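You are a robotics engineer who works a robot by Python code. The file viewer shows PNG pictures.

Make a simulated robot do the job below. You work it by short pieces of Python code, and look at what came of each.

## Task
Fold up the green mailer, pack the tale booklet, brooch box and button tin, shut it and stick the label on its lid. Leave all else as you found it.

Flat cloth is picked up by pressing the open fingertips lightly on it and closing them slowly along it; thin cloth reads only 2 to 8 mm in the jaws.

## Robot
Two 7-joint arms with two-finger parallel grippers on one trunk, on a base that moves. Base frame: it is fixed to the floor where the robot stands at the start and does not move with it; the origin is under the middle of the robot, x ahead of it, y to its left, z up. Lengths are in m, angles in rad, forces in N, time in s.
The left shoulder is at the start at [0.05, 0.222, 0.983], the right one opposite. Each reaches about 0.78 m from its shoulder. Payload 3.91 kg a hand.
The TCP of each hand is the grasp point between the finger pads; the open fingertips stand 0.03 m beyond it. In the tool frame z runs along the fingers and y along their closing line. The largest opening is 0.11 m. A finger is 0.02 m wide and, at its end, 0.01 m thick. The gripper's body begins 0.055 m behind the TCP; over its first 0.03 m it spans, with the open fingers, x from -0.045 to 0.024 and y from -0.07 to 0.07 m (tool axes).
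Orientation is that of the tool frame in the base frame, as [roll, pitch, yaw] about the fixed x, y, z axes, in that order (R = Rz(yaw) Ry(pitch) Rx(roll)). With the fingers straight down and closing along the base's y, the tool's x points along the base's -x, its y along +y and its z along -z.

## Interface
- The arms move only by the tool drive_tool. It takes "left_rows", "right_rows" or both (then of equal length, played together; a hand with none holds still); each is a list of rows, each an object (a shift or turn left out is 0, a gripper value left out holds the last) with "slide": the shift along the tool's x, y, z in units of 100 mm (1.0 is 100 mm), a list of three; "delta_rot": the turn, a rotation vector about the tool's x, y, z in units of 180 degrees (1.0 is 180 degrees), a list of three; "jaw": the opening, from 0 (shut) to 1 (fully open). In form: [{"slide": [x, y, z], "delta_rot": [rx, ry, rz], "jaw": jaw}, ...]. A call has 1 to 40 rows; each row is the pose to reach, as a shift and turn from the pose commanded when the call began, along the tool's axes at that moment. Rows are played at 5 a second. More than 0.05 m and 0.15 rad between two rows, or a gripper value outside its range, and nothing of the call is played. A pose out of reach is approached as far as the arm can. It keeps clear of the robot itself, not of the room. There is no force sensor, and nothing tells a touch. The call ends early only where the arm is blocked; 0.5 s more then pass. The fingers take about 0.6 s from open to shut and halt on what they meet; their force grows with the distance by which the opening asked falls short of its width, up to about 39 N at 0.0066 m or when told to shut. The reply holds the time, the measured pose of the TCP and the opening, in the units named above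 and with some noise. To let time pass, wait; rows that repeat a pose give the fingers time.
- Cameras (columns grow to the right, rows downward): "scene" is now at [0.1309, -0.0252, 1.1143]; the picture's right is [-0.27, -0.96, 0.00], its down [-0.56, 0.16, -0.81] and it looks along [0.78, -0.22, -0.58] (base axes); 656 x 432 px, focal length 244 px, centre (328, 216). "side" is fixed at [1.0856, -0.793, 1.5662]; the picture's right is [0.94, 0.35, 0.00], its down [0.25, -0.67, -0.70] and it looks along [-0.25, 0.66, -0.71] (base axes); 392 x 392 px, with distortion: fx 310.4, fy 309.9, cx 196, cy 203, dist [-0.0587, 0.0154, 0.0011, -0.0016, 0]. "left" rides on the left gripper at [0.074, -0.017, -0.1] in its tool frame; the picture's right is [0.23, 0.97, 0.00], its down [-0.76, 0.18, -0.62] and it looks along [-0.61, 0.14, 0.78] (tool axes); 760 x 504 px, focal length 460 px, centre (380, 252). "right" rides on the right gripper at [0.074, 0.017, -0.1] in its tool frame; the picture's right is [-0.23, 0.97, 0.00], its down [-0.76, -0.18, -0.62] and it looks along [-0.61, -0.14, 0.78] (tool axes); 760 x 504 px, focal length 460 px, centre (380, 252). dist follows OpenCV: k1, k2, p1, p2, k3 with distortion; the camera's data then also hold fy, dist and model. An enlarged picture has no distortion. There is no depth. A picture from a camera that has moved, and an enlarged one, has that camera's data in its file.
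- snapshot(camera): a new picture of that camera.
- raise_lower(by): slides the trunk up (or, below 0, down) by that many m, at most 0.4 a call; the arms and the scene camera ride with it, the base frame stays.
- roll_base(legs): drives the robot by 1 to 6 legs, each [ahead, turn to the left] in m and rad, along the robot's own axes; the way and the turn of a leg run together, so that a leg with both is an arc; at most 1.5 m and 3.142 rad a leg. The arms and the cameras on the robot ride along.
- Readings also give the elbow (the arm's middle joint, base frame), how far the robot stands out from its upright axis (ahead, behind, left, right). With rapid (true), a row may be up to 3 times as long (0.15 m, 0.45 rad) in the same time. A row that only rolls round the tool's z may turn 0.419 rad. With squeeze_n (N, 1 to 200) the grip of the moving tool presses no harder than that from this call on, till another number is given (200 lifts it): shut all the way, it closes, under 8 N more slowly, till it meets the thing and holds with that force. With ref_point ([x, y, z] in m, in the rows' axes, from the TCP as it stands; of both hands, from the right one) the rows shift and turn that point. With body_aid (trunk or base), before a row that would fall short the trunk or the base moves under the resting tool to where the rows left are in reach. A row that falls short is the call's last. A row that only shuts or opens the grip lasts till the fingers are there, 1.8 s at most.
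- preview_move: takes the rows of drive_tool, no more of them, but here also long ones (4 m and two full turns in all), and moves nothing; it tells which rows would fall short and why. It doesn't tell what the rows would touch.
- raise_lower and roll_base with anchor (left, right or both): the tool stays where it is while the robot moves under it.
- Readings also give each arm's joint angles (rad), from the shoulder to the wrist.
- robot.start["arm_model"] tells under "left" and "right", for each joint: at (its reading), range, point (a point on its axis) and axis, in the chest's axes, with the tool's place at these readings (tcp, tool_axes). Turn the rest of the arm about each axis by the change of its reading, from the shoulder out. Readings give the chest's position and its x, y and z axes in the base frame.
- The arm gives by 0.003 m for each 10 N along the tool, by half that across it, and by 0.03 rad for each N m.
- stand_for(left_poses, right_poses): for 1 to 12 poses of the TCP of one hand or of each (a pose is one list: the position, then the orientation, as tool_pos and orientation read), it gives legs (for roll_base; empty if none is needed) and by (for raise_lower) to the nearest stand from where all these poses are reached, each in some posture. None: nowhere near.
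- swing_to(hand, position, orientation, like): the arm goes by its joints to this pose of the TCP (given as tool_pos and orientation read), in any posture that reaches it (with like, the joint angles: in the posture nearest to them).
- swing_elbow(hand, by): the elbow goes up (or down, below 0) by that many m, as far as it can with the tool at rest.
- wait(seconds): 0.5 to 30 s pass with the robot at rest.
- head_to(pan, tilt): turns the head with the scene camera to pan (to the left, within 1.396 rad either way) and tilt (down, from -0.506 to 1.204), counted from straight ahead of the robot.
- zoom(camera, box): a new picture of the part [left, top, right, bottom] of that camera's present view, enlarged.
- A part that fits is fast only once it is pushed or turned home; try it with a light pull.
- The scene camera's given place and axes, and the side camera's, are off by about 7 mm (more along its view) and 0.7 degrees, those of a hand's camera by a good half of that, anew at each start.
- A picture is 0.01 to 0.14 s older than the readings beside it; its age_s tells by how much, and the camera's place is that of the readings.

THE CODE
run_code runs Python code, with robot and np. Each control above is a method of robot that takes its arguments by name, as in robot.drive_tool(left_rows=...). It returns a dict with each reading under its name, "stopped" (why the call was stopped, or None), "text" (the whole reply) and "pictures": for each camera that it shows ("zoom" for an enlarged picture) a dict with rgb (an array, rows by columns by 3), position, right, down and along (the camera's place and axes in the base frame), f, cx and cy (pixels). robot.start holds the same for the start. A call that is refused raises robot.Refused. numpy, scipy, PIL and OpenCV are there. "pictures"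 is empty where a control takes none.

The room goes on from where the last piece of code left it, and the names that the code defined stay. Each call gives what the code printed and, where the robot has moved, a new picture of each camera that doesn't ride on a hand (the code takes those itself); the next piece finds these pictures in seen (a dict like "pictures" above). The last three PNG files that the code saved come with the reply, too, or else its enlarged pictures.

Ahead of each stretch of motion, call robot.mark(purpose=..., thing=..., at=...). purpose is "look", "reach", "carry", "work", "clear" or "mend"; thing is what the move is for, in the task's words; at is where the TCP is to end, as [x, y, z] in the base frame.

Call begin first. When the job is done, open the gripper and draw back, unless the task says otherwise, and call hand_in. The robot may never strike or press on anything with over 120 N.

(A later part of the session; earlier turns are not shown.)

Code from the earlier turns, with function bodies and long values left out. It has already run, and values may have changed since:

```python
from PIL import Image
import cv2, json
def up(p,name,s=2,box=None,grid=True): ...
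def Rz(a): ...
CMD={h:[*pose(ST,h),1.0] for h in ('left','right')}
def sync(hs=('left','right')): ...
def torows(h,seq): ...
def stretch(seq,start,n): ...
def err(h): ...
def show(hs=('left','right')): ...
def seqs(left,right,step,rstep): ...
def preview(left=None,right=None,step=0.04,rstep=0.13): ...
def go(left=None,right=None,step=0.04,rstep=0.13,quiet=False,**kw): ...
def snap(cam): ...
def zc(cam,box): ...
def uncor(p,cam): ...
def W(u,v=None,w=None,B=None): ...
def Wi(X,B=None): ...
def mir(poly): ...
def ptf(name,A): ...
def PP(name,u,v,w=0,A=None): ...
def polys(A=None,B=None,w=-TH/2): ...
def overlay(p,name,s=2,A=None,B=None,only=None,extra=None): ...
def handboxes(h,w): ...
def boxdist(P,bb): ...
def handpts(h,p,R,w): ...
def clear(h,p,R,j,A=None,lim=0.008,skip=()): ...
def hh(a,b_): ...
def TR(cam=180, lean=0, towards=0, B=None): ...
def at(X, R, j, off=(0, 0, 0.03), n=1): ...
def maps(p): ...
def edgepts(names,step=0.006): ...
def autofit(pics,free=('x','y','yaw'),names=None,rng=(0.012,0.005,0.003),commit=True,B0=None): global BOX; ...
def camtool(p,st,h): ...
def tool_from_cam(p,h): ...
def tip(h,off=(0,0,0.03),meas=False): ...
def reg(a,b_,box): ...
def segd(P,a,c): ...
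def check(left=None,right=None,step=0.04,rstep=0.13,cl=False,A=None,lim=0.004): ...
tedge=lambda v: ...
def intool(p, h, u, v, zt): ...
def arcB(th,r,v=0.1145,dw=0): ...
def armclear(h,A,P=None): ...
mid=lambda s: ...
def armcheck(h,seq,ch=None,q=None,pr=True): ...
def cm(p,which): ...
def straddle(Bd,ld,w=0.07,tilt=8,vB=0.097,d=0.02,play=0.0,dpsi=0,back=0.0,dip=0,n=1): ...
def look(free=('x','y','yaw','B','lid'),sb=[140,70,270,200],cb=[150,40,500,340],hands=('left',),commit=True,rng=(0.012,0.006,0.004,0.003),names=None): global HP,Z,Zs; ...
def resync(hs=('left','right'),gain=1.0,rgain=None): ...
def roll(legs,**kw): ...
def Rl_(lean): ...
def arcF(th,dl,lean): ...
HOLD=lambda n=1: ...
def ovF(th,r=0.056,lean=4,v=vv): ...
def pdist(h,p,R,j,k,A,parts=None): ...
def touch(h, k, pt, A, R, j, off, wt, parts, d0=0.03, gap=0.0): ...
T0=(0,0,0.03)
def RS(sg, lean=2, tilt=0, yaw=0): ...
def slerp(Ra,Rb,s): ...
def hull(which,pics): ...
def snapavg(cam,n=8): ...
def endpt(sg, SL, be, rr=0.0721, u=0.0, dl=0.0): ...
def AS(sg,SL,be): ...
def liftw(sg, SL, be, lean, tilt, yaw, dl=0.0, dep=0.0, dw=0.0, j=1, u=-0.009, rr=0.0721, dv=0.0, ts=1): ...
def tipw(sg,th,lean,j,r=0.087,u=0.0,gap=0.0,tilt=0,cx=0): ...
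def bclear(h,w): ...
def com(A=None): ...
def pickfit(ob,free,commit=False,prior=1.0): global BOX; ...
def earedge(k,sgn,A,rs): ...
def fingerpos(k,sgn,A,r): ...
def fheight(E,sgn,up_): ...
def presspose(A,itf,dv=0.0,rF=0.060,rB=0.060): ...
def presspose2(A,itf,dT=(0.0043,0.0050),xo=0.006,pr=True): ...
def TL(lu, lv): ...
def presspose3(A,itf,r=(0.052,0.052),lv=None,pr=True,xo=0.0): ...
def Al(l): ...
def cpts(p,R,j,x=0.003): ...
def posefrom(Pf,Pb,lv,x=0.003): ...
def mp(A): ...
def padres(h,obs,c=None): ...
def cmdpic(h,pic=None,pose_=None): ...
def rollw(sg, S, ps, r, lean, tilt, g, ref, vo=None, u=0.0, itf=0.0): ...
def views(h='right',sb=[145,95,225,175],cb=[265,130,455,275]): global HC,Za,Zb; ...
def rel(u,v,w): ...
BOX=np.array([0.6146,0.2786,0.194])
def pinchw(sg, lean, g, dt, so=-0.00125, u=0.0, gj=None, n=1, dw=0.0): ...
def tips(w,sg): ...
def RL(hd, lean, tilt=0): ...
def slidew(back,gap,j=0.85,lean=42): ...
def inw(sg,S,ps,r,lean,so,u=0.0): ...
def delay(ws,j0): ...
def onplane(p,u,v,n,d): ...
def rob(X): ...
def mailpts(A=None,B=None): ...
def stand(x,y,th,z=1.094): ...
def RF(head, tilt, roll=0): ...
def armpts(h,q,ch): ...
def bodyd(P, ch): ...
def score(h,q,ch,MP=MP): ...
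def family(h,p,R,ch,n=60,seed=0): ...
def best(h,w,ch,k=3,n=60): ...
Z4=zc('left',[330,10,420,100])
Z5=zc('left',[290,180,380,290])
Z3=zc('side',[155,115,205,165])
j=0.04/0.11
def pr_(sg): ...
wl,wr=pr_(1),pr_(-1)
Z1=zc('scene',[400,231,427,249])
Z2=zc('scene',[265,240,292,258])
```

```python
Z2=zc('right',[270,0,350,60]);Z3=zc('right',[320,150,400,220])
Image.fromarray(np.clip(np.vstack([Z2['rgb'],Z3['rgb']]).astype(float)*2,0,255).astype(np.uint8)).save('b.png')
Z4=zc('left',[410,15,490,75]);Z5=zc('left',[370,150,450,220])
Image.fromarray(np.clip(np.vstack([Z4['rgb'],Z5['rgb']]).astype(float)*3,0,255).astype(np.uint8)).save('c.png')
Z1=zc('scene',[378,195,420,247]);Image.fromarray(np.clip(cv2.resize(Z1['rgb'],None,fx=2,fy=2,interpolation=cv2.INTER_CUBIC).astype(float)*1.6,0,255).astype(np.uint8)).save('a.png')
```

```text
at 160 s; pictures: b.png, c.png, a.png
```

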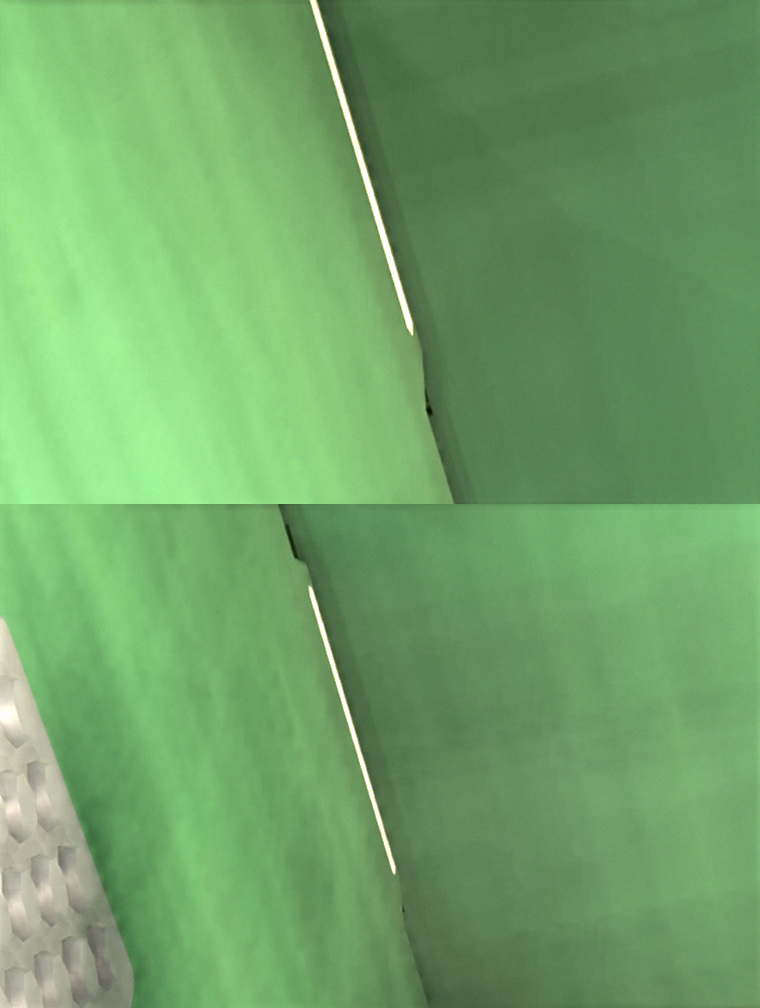

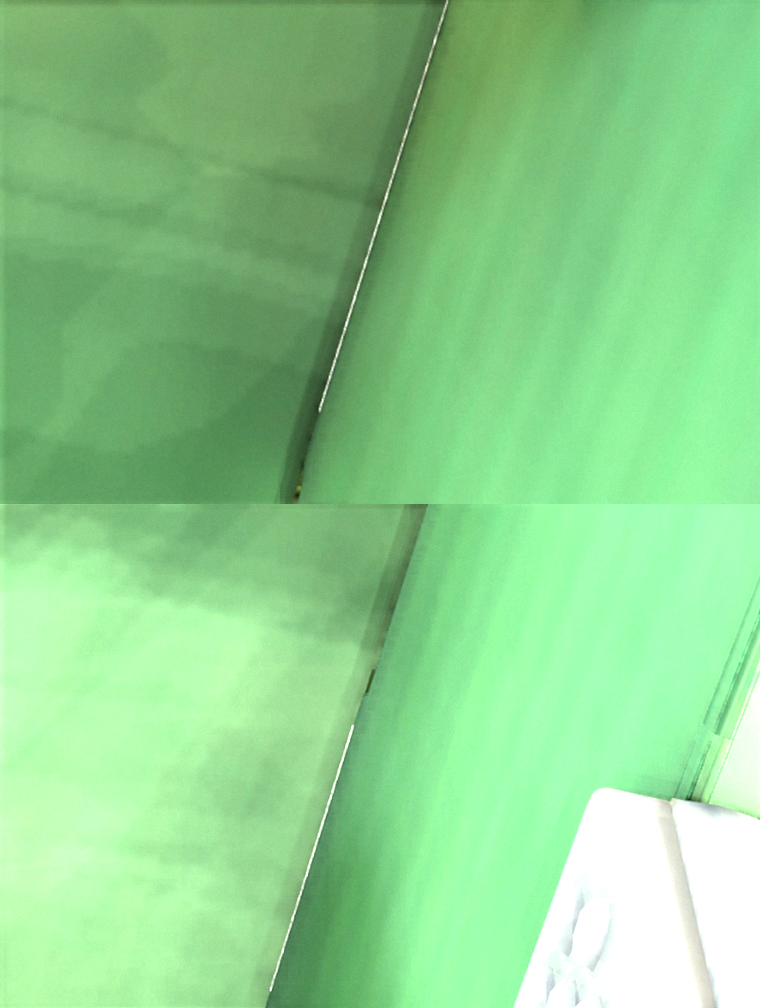

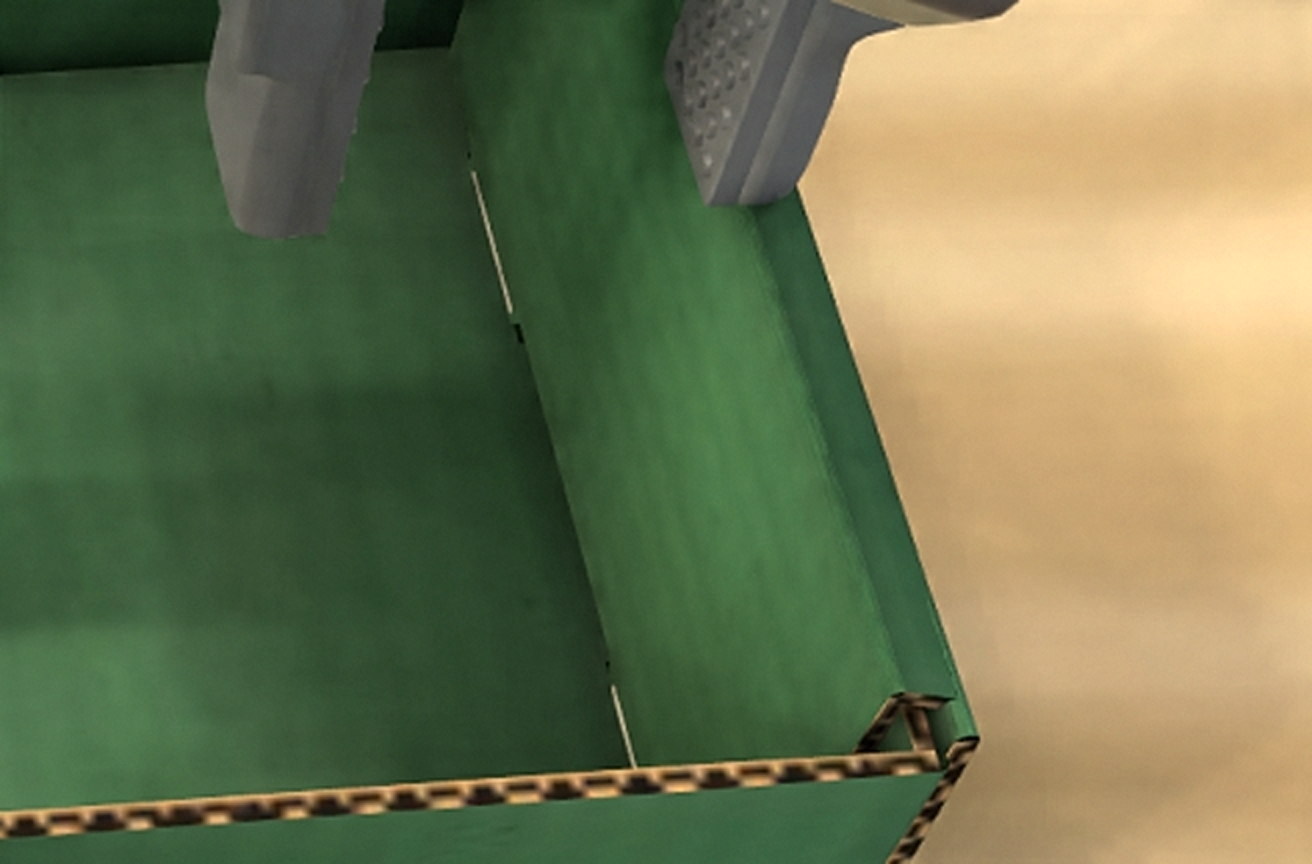

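```python
go([at(W(0,0.0840,0.0605),RS(1,0),j,T0)],[at(W(0,-0.0835,0.0595),RS(-1,0),j,T0)])
def tabs():
    Z1=zc('scene',[378,195,420,247]);Image.fromarray(np.clip(cv2.resize(Z1['rgb'],None,fx=2,fy=2,interpolation=cv2.INTER_CUBIC).astype(float)*1.6,0,255).astype(np.uint8)).save('a.png')
    Z2=zc('scene',[262,205,304,257]);Image.fromarray(np.clip(cv2.resize(Z2['rgb'],None,fx=2,fy=2,interpolation=cv2.INTER_CUBIC).astype(float)*1.8,0,255).astype(np.uint8)).save('c.png')
tabs()
Z2=zc('right',[270,0,350,60]);Z3=zc('right',[320,150,400,220])
Image.fromarray(np.clip(np.vstack([Z2['rgb'],Z3['rgb']]).astype(float)*2,0,255).astype(np.uint8)).save('b.png')
```

```text
left pos [0.5982 0.3581 0.8818] err mm [-1.  -0.8  8.3] deg [ 0.4 -0.6 -0.2] w 0.0402 q [ 1.51  0.49 -1.58  1.96  1.49 -1.56  1.54] elbow [0.519 0.636 1.077]
right pos [0.6315 0.1939 0.8832] err mm [ 0.  -0.7 10.7] deg [-1.  -0.6 -0.2] w 0.0402 q [ 1.97  0.51 -2.12  1.98 -1.37  1.15 -1.88] elbow [ 0.577 -0.063  1.19 ]
at 160 s; pictures: scene, side, a.png, c.png, b.png
```

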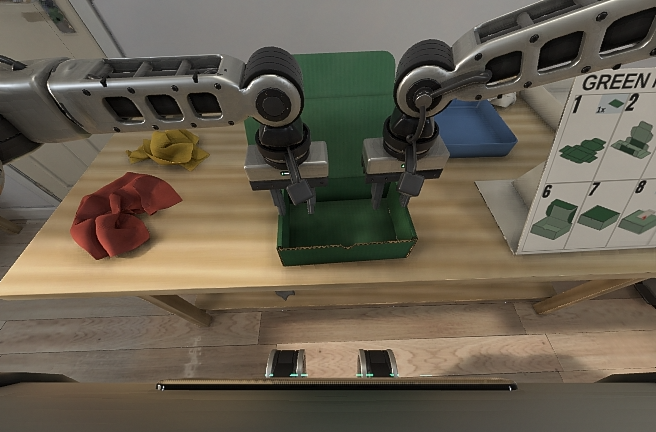

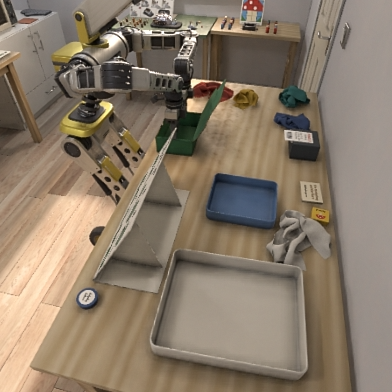

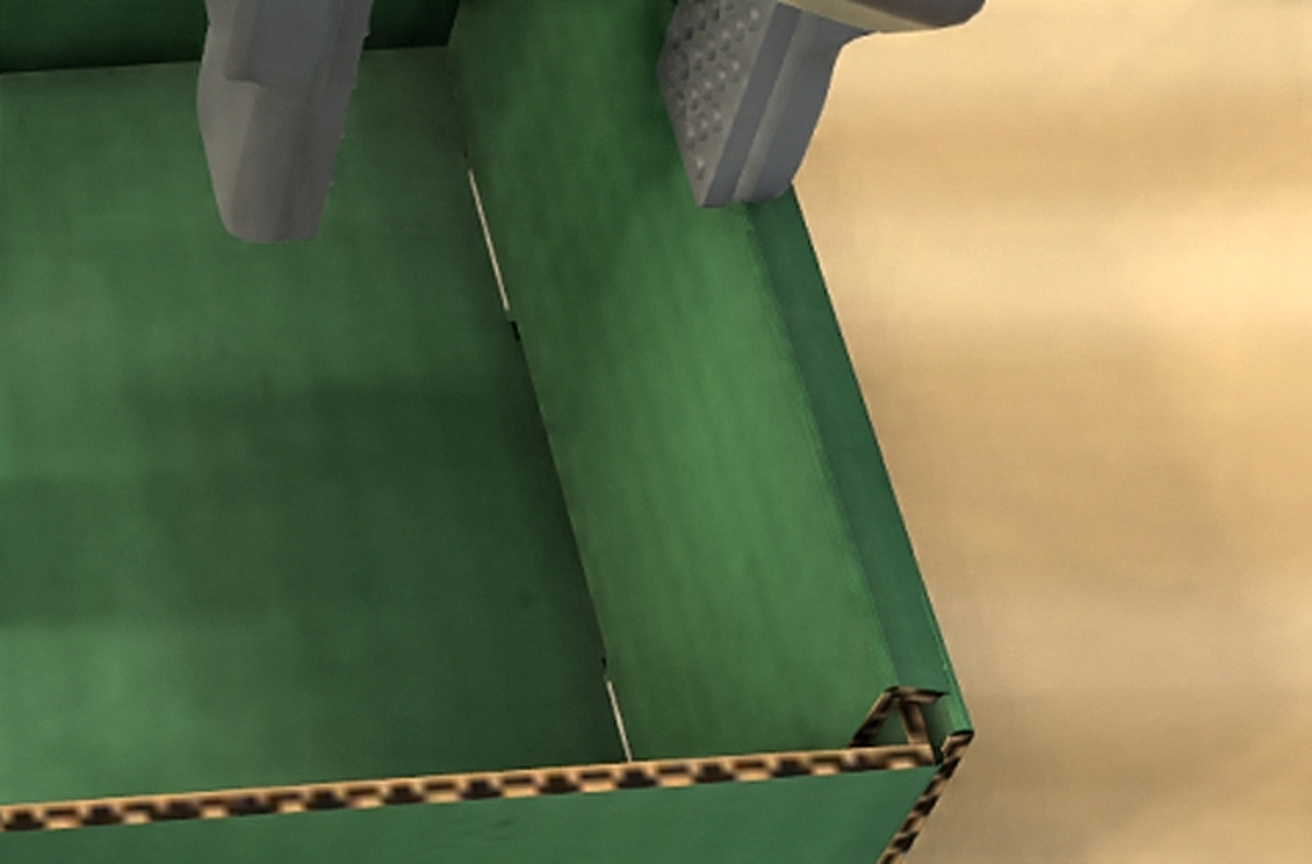

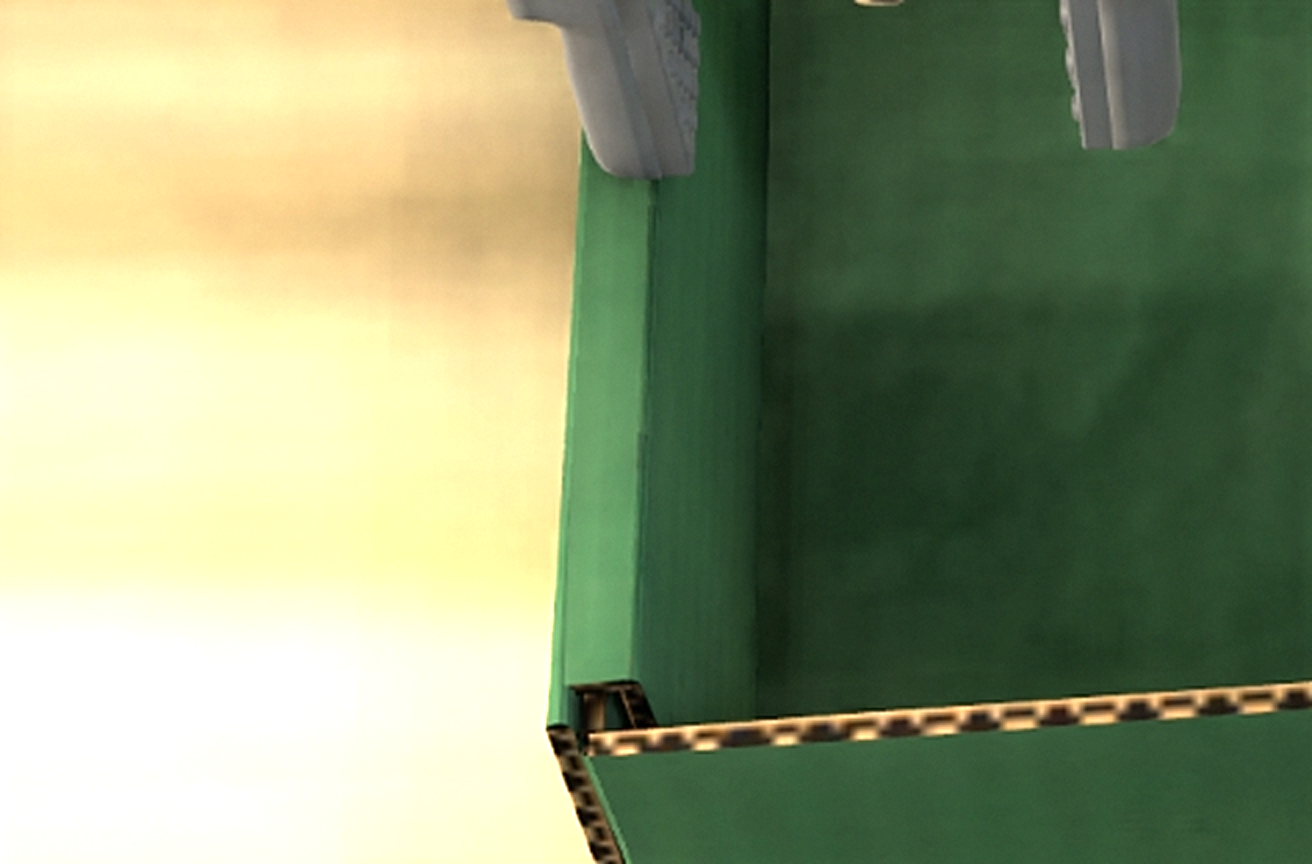

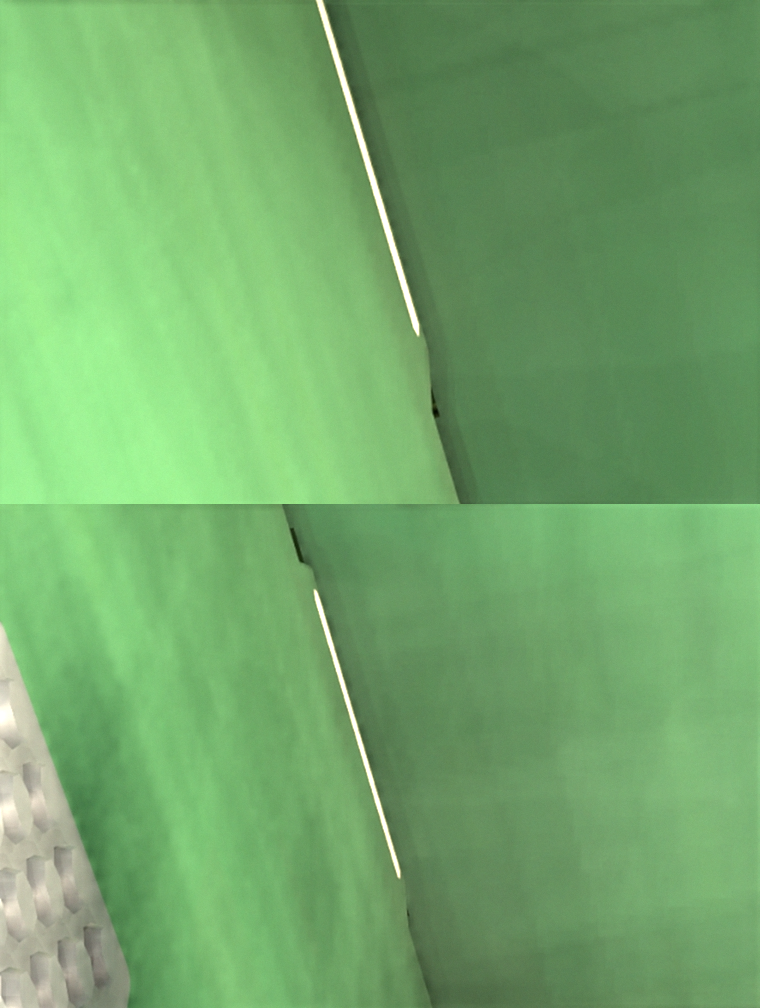

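```python
wp=pinchw(-1,-2,0.0104,0.046,so=-0.00125-0.0014,gj=0.03)
print(Wi(wp[0]+wp[1]@np.array(T0)))
wr=[at(W(0,-0.086,0.080),RS(-1,0),j,T0),at(W(0,-0.105,0.080),RS(-1,0),j,T0),at(W(0,-0.112,0.055),RS(-1,-1),0.034/0.11,T0),wp]
robot.mark(purpose='mend',thing='green mailer (right wall tabs)',at=(wp[0]-[0,0,0.013]).tolist())
go(None,wr,step=0.05)
go(None,[(None,None,0.0,1),(wp[0]-[0,0,0.0065],None,0.0,1),(wp[0]-[0,0,0.013],None,0.0,1)],squeeze_n=15)
show(['left'])
tabs()
Z2=zc('right',[300,0,480,160]);up(Z2,'b.png',2)
```

```text
[ 0.     -0.1148  0.0244]
right pos [0.6356 0.1615 0.8388] err mm [-1.7 -3.4  1.4] deg [ 0.1 -0.1 -0.1] w 0.0299 q [ 1.91  0.57 -2.21  1.99 -1.48  1.09 -1.91] elbow [ 0.578 -0.077  1.168]
right pos [0.6354 0.1647 0.8375] err mm [-1.9 -0.2 13.1] deg [ 1.  -0.  -0.1] w 0.0092 q [ 1.9   0.57 -2.2   1.98 -1.49  1.08 -1.91] elbow [ 0.578 -0.079  1.167]
left pos [0.5986 0.3579 0.8825] err mm [-0.6 -1.   9. ] deg [ 0.7 -0.4 -0.1] w 0.0397 q [ 1.51  0.48 -1.58  1.95  1.5  -1.57  1.55] elbow [0.518 0.633 1.074]
at 164 s; pictures: scene, side, a.png, c.png, b.png
```

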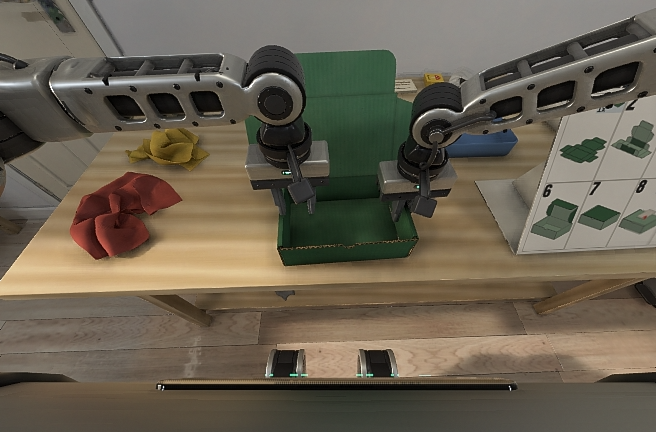

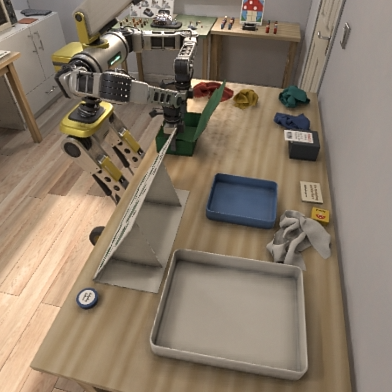

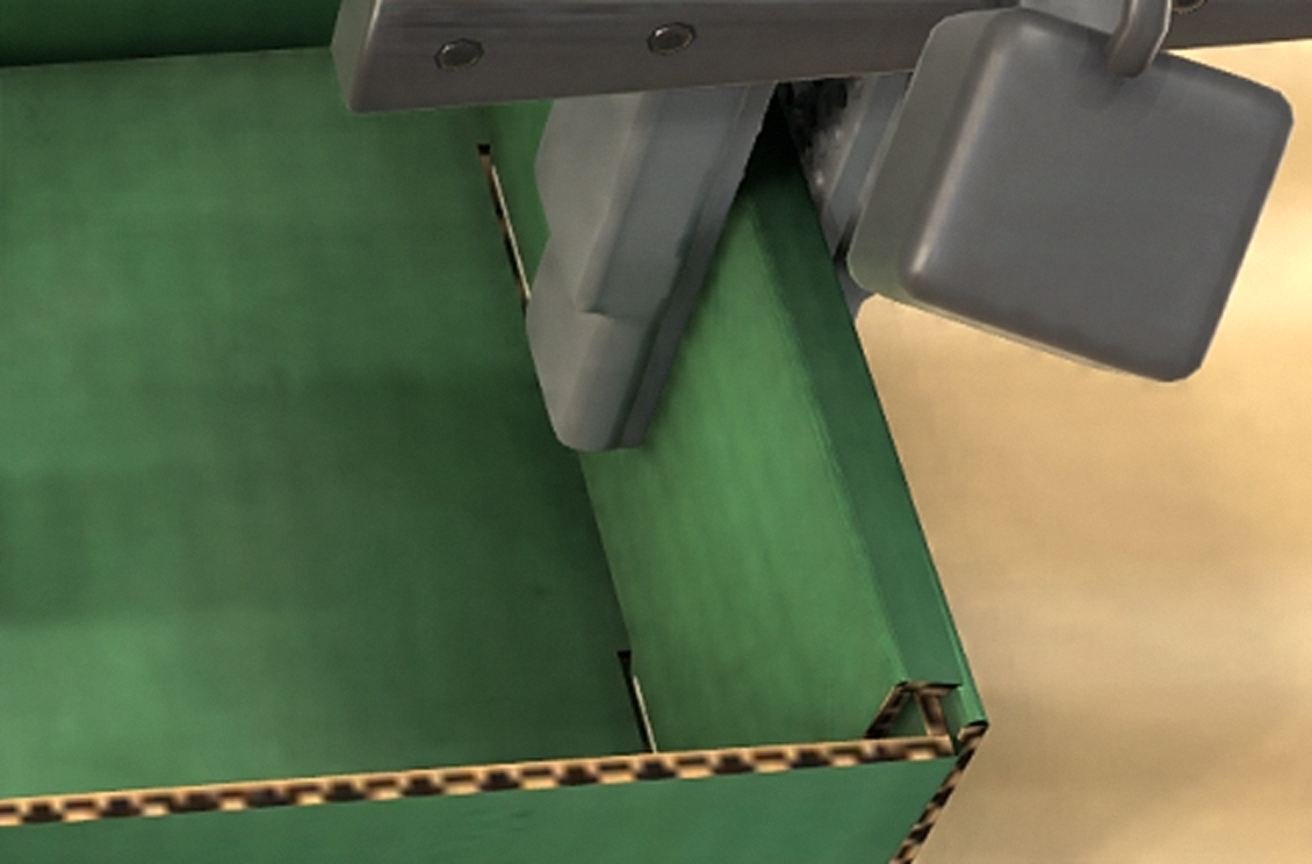

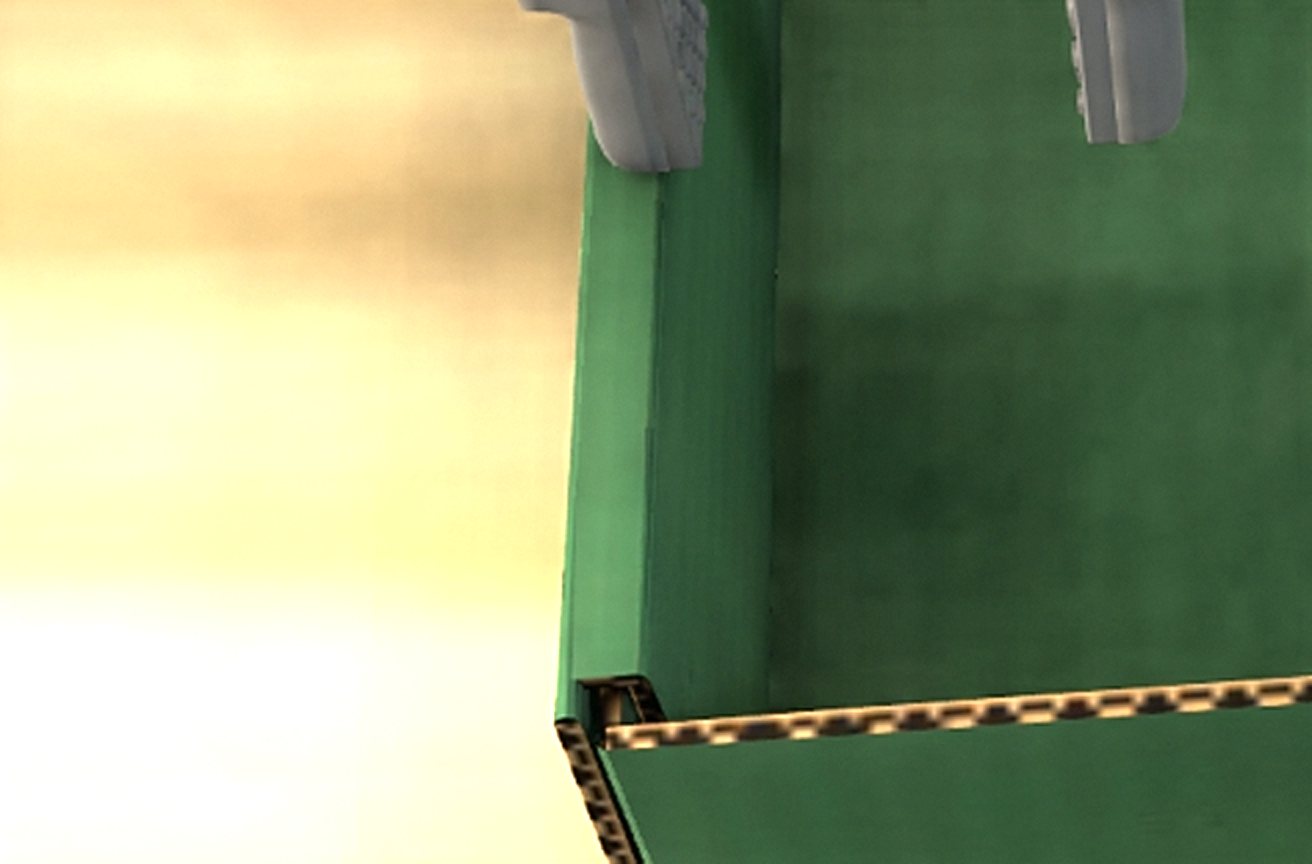

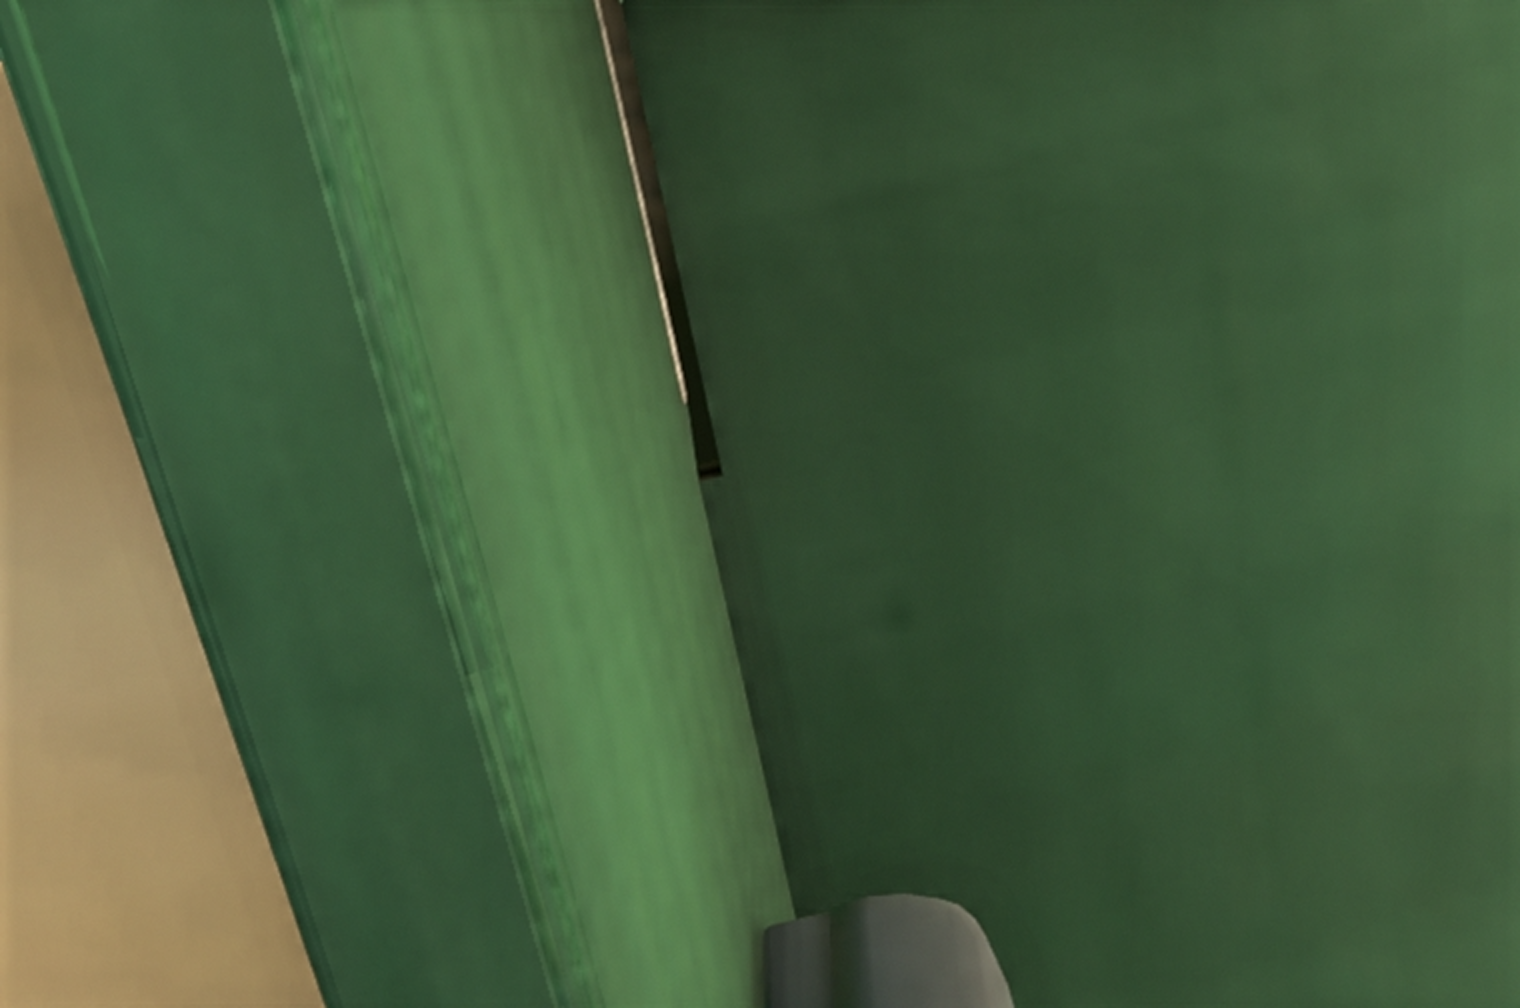

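```python
p0=CMD['right'][0].copy()
go(None,[(p0+Rz(BOX[2])@[0,-0.004,0],RS(-1,-3.5),0.0,2)])
tabs()
Z2=zc('right',[300,0,480,160]);up(Z2,'b.png',2)
```

```text
right pos [0.6354 0.1648 0.8372] err mm [-2.7  3.8 12.8] deg [ 1.8  0.  -0.1] w 0.0093 q [ 1.9   0.56 -2.2   1.98 -1.49  1.08 -1.91] elbow [ 0.58  -0.074  1.166]
at 165 s; pictures: scene, side, a.png, c.png, b.png
```

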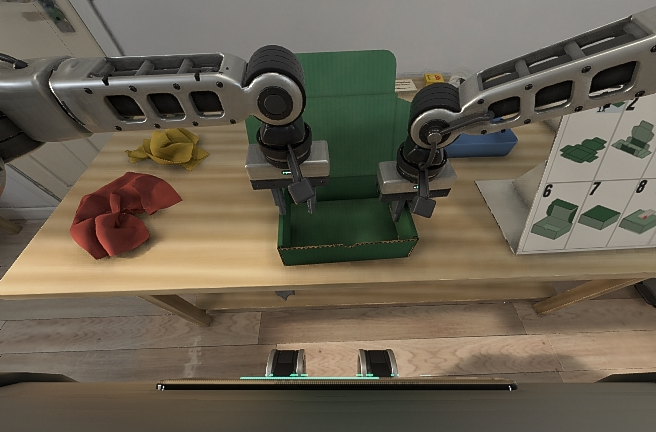

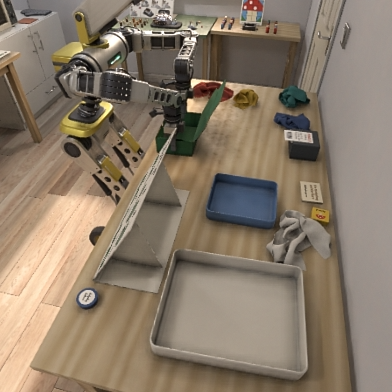

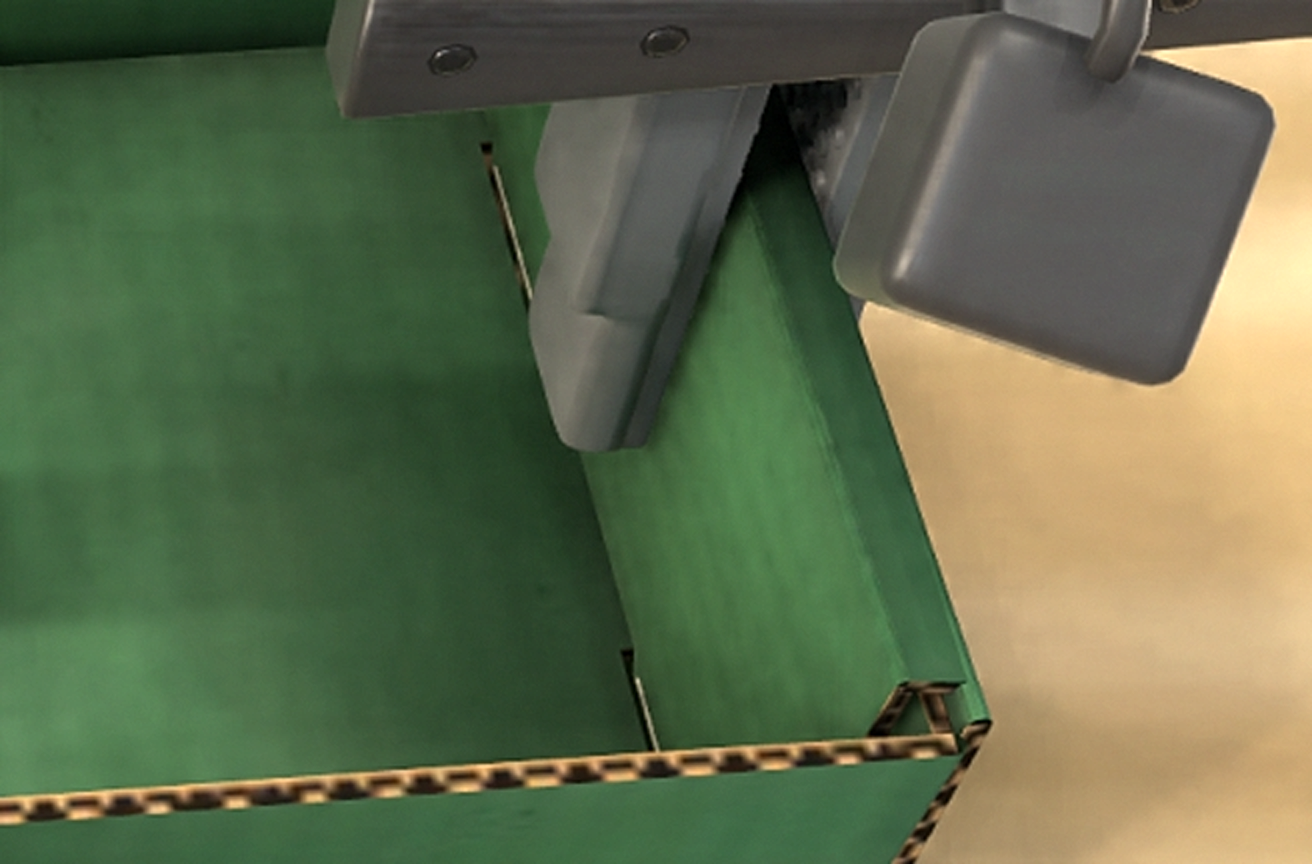

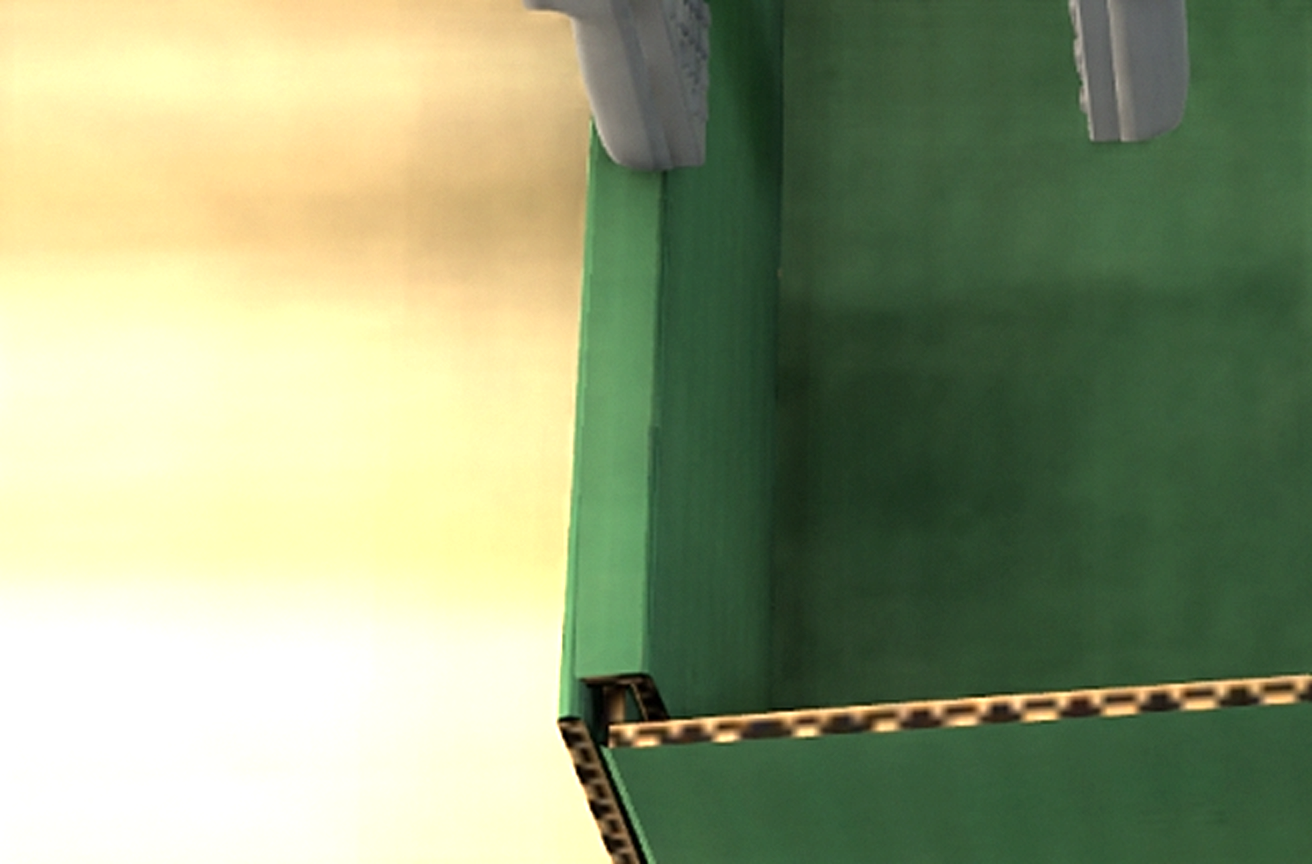

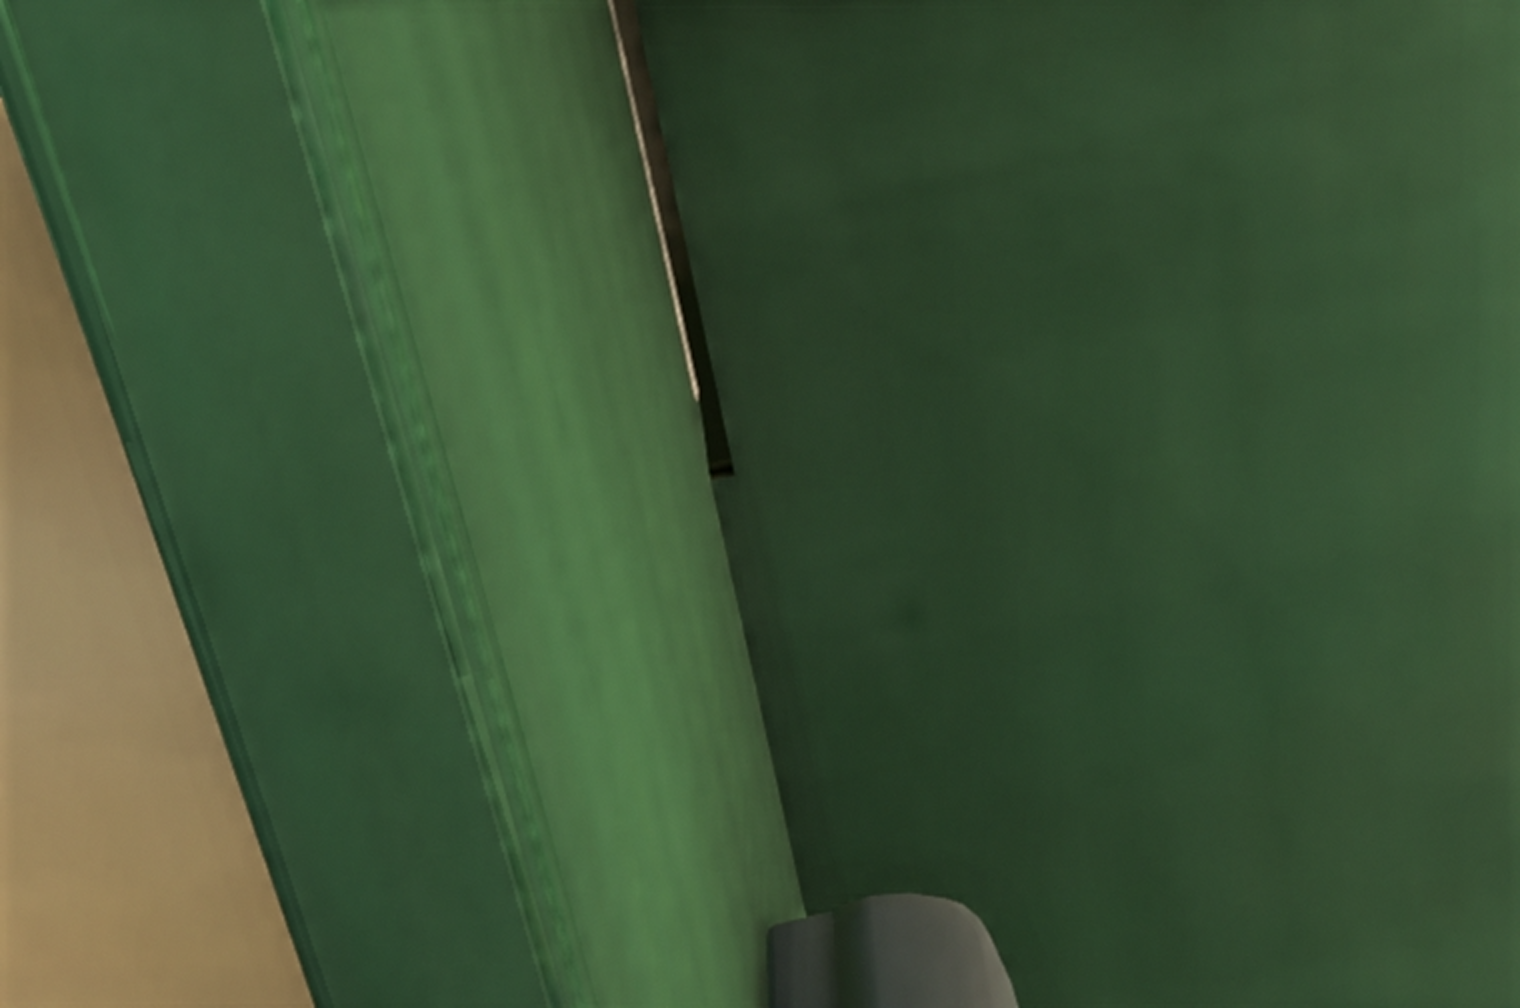

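```python
p0=CMD['right'][0].copy();ev=Rz(BOX[2])@[0,1,0]
go(None,[(p0-ev*0.0012,None,0.0125/0.11,1),(p0-ev*0.0015,None,0.0157/0.11,1),(p0-ev*0.001-[0,0,0.001],None,0.019/0.11,1),(p0+ev*0.002-[0,0,0.002],RS(-1,-2),0.0225/0.11,1),(p0+ev*0.006+[0,0,0.004],RS(-1,0),0.034/0.11,1)],squeeze_n=200)
tabs()
Z2=zc('right',[300,0,480,160]);up(Z2,'b.png',2)
```

```text
right pos [0.6352 0.1666 0.8308] err mm [-1.7 -0.3  2.4] deg [-0.1 -0.3 -0.2] w 0.034 q [ 1.88  0.57 -2.2   1.98 -1.5   1.06 -1.91] elbow [ 0.58  -0.079  1.16 ]
at 167 s; pictures: scene, side, a.png, c.png, b.png
```

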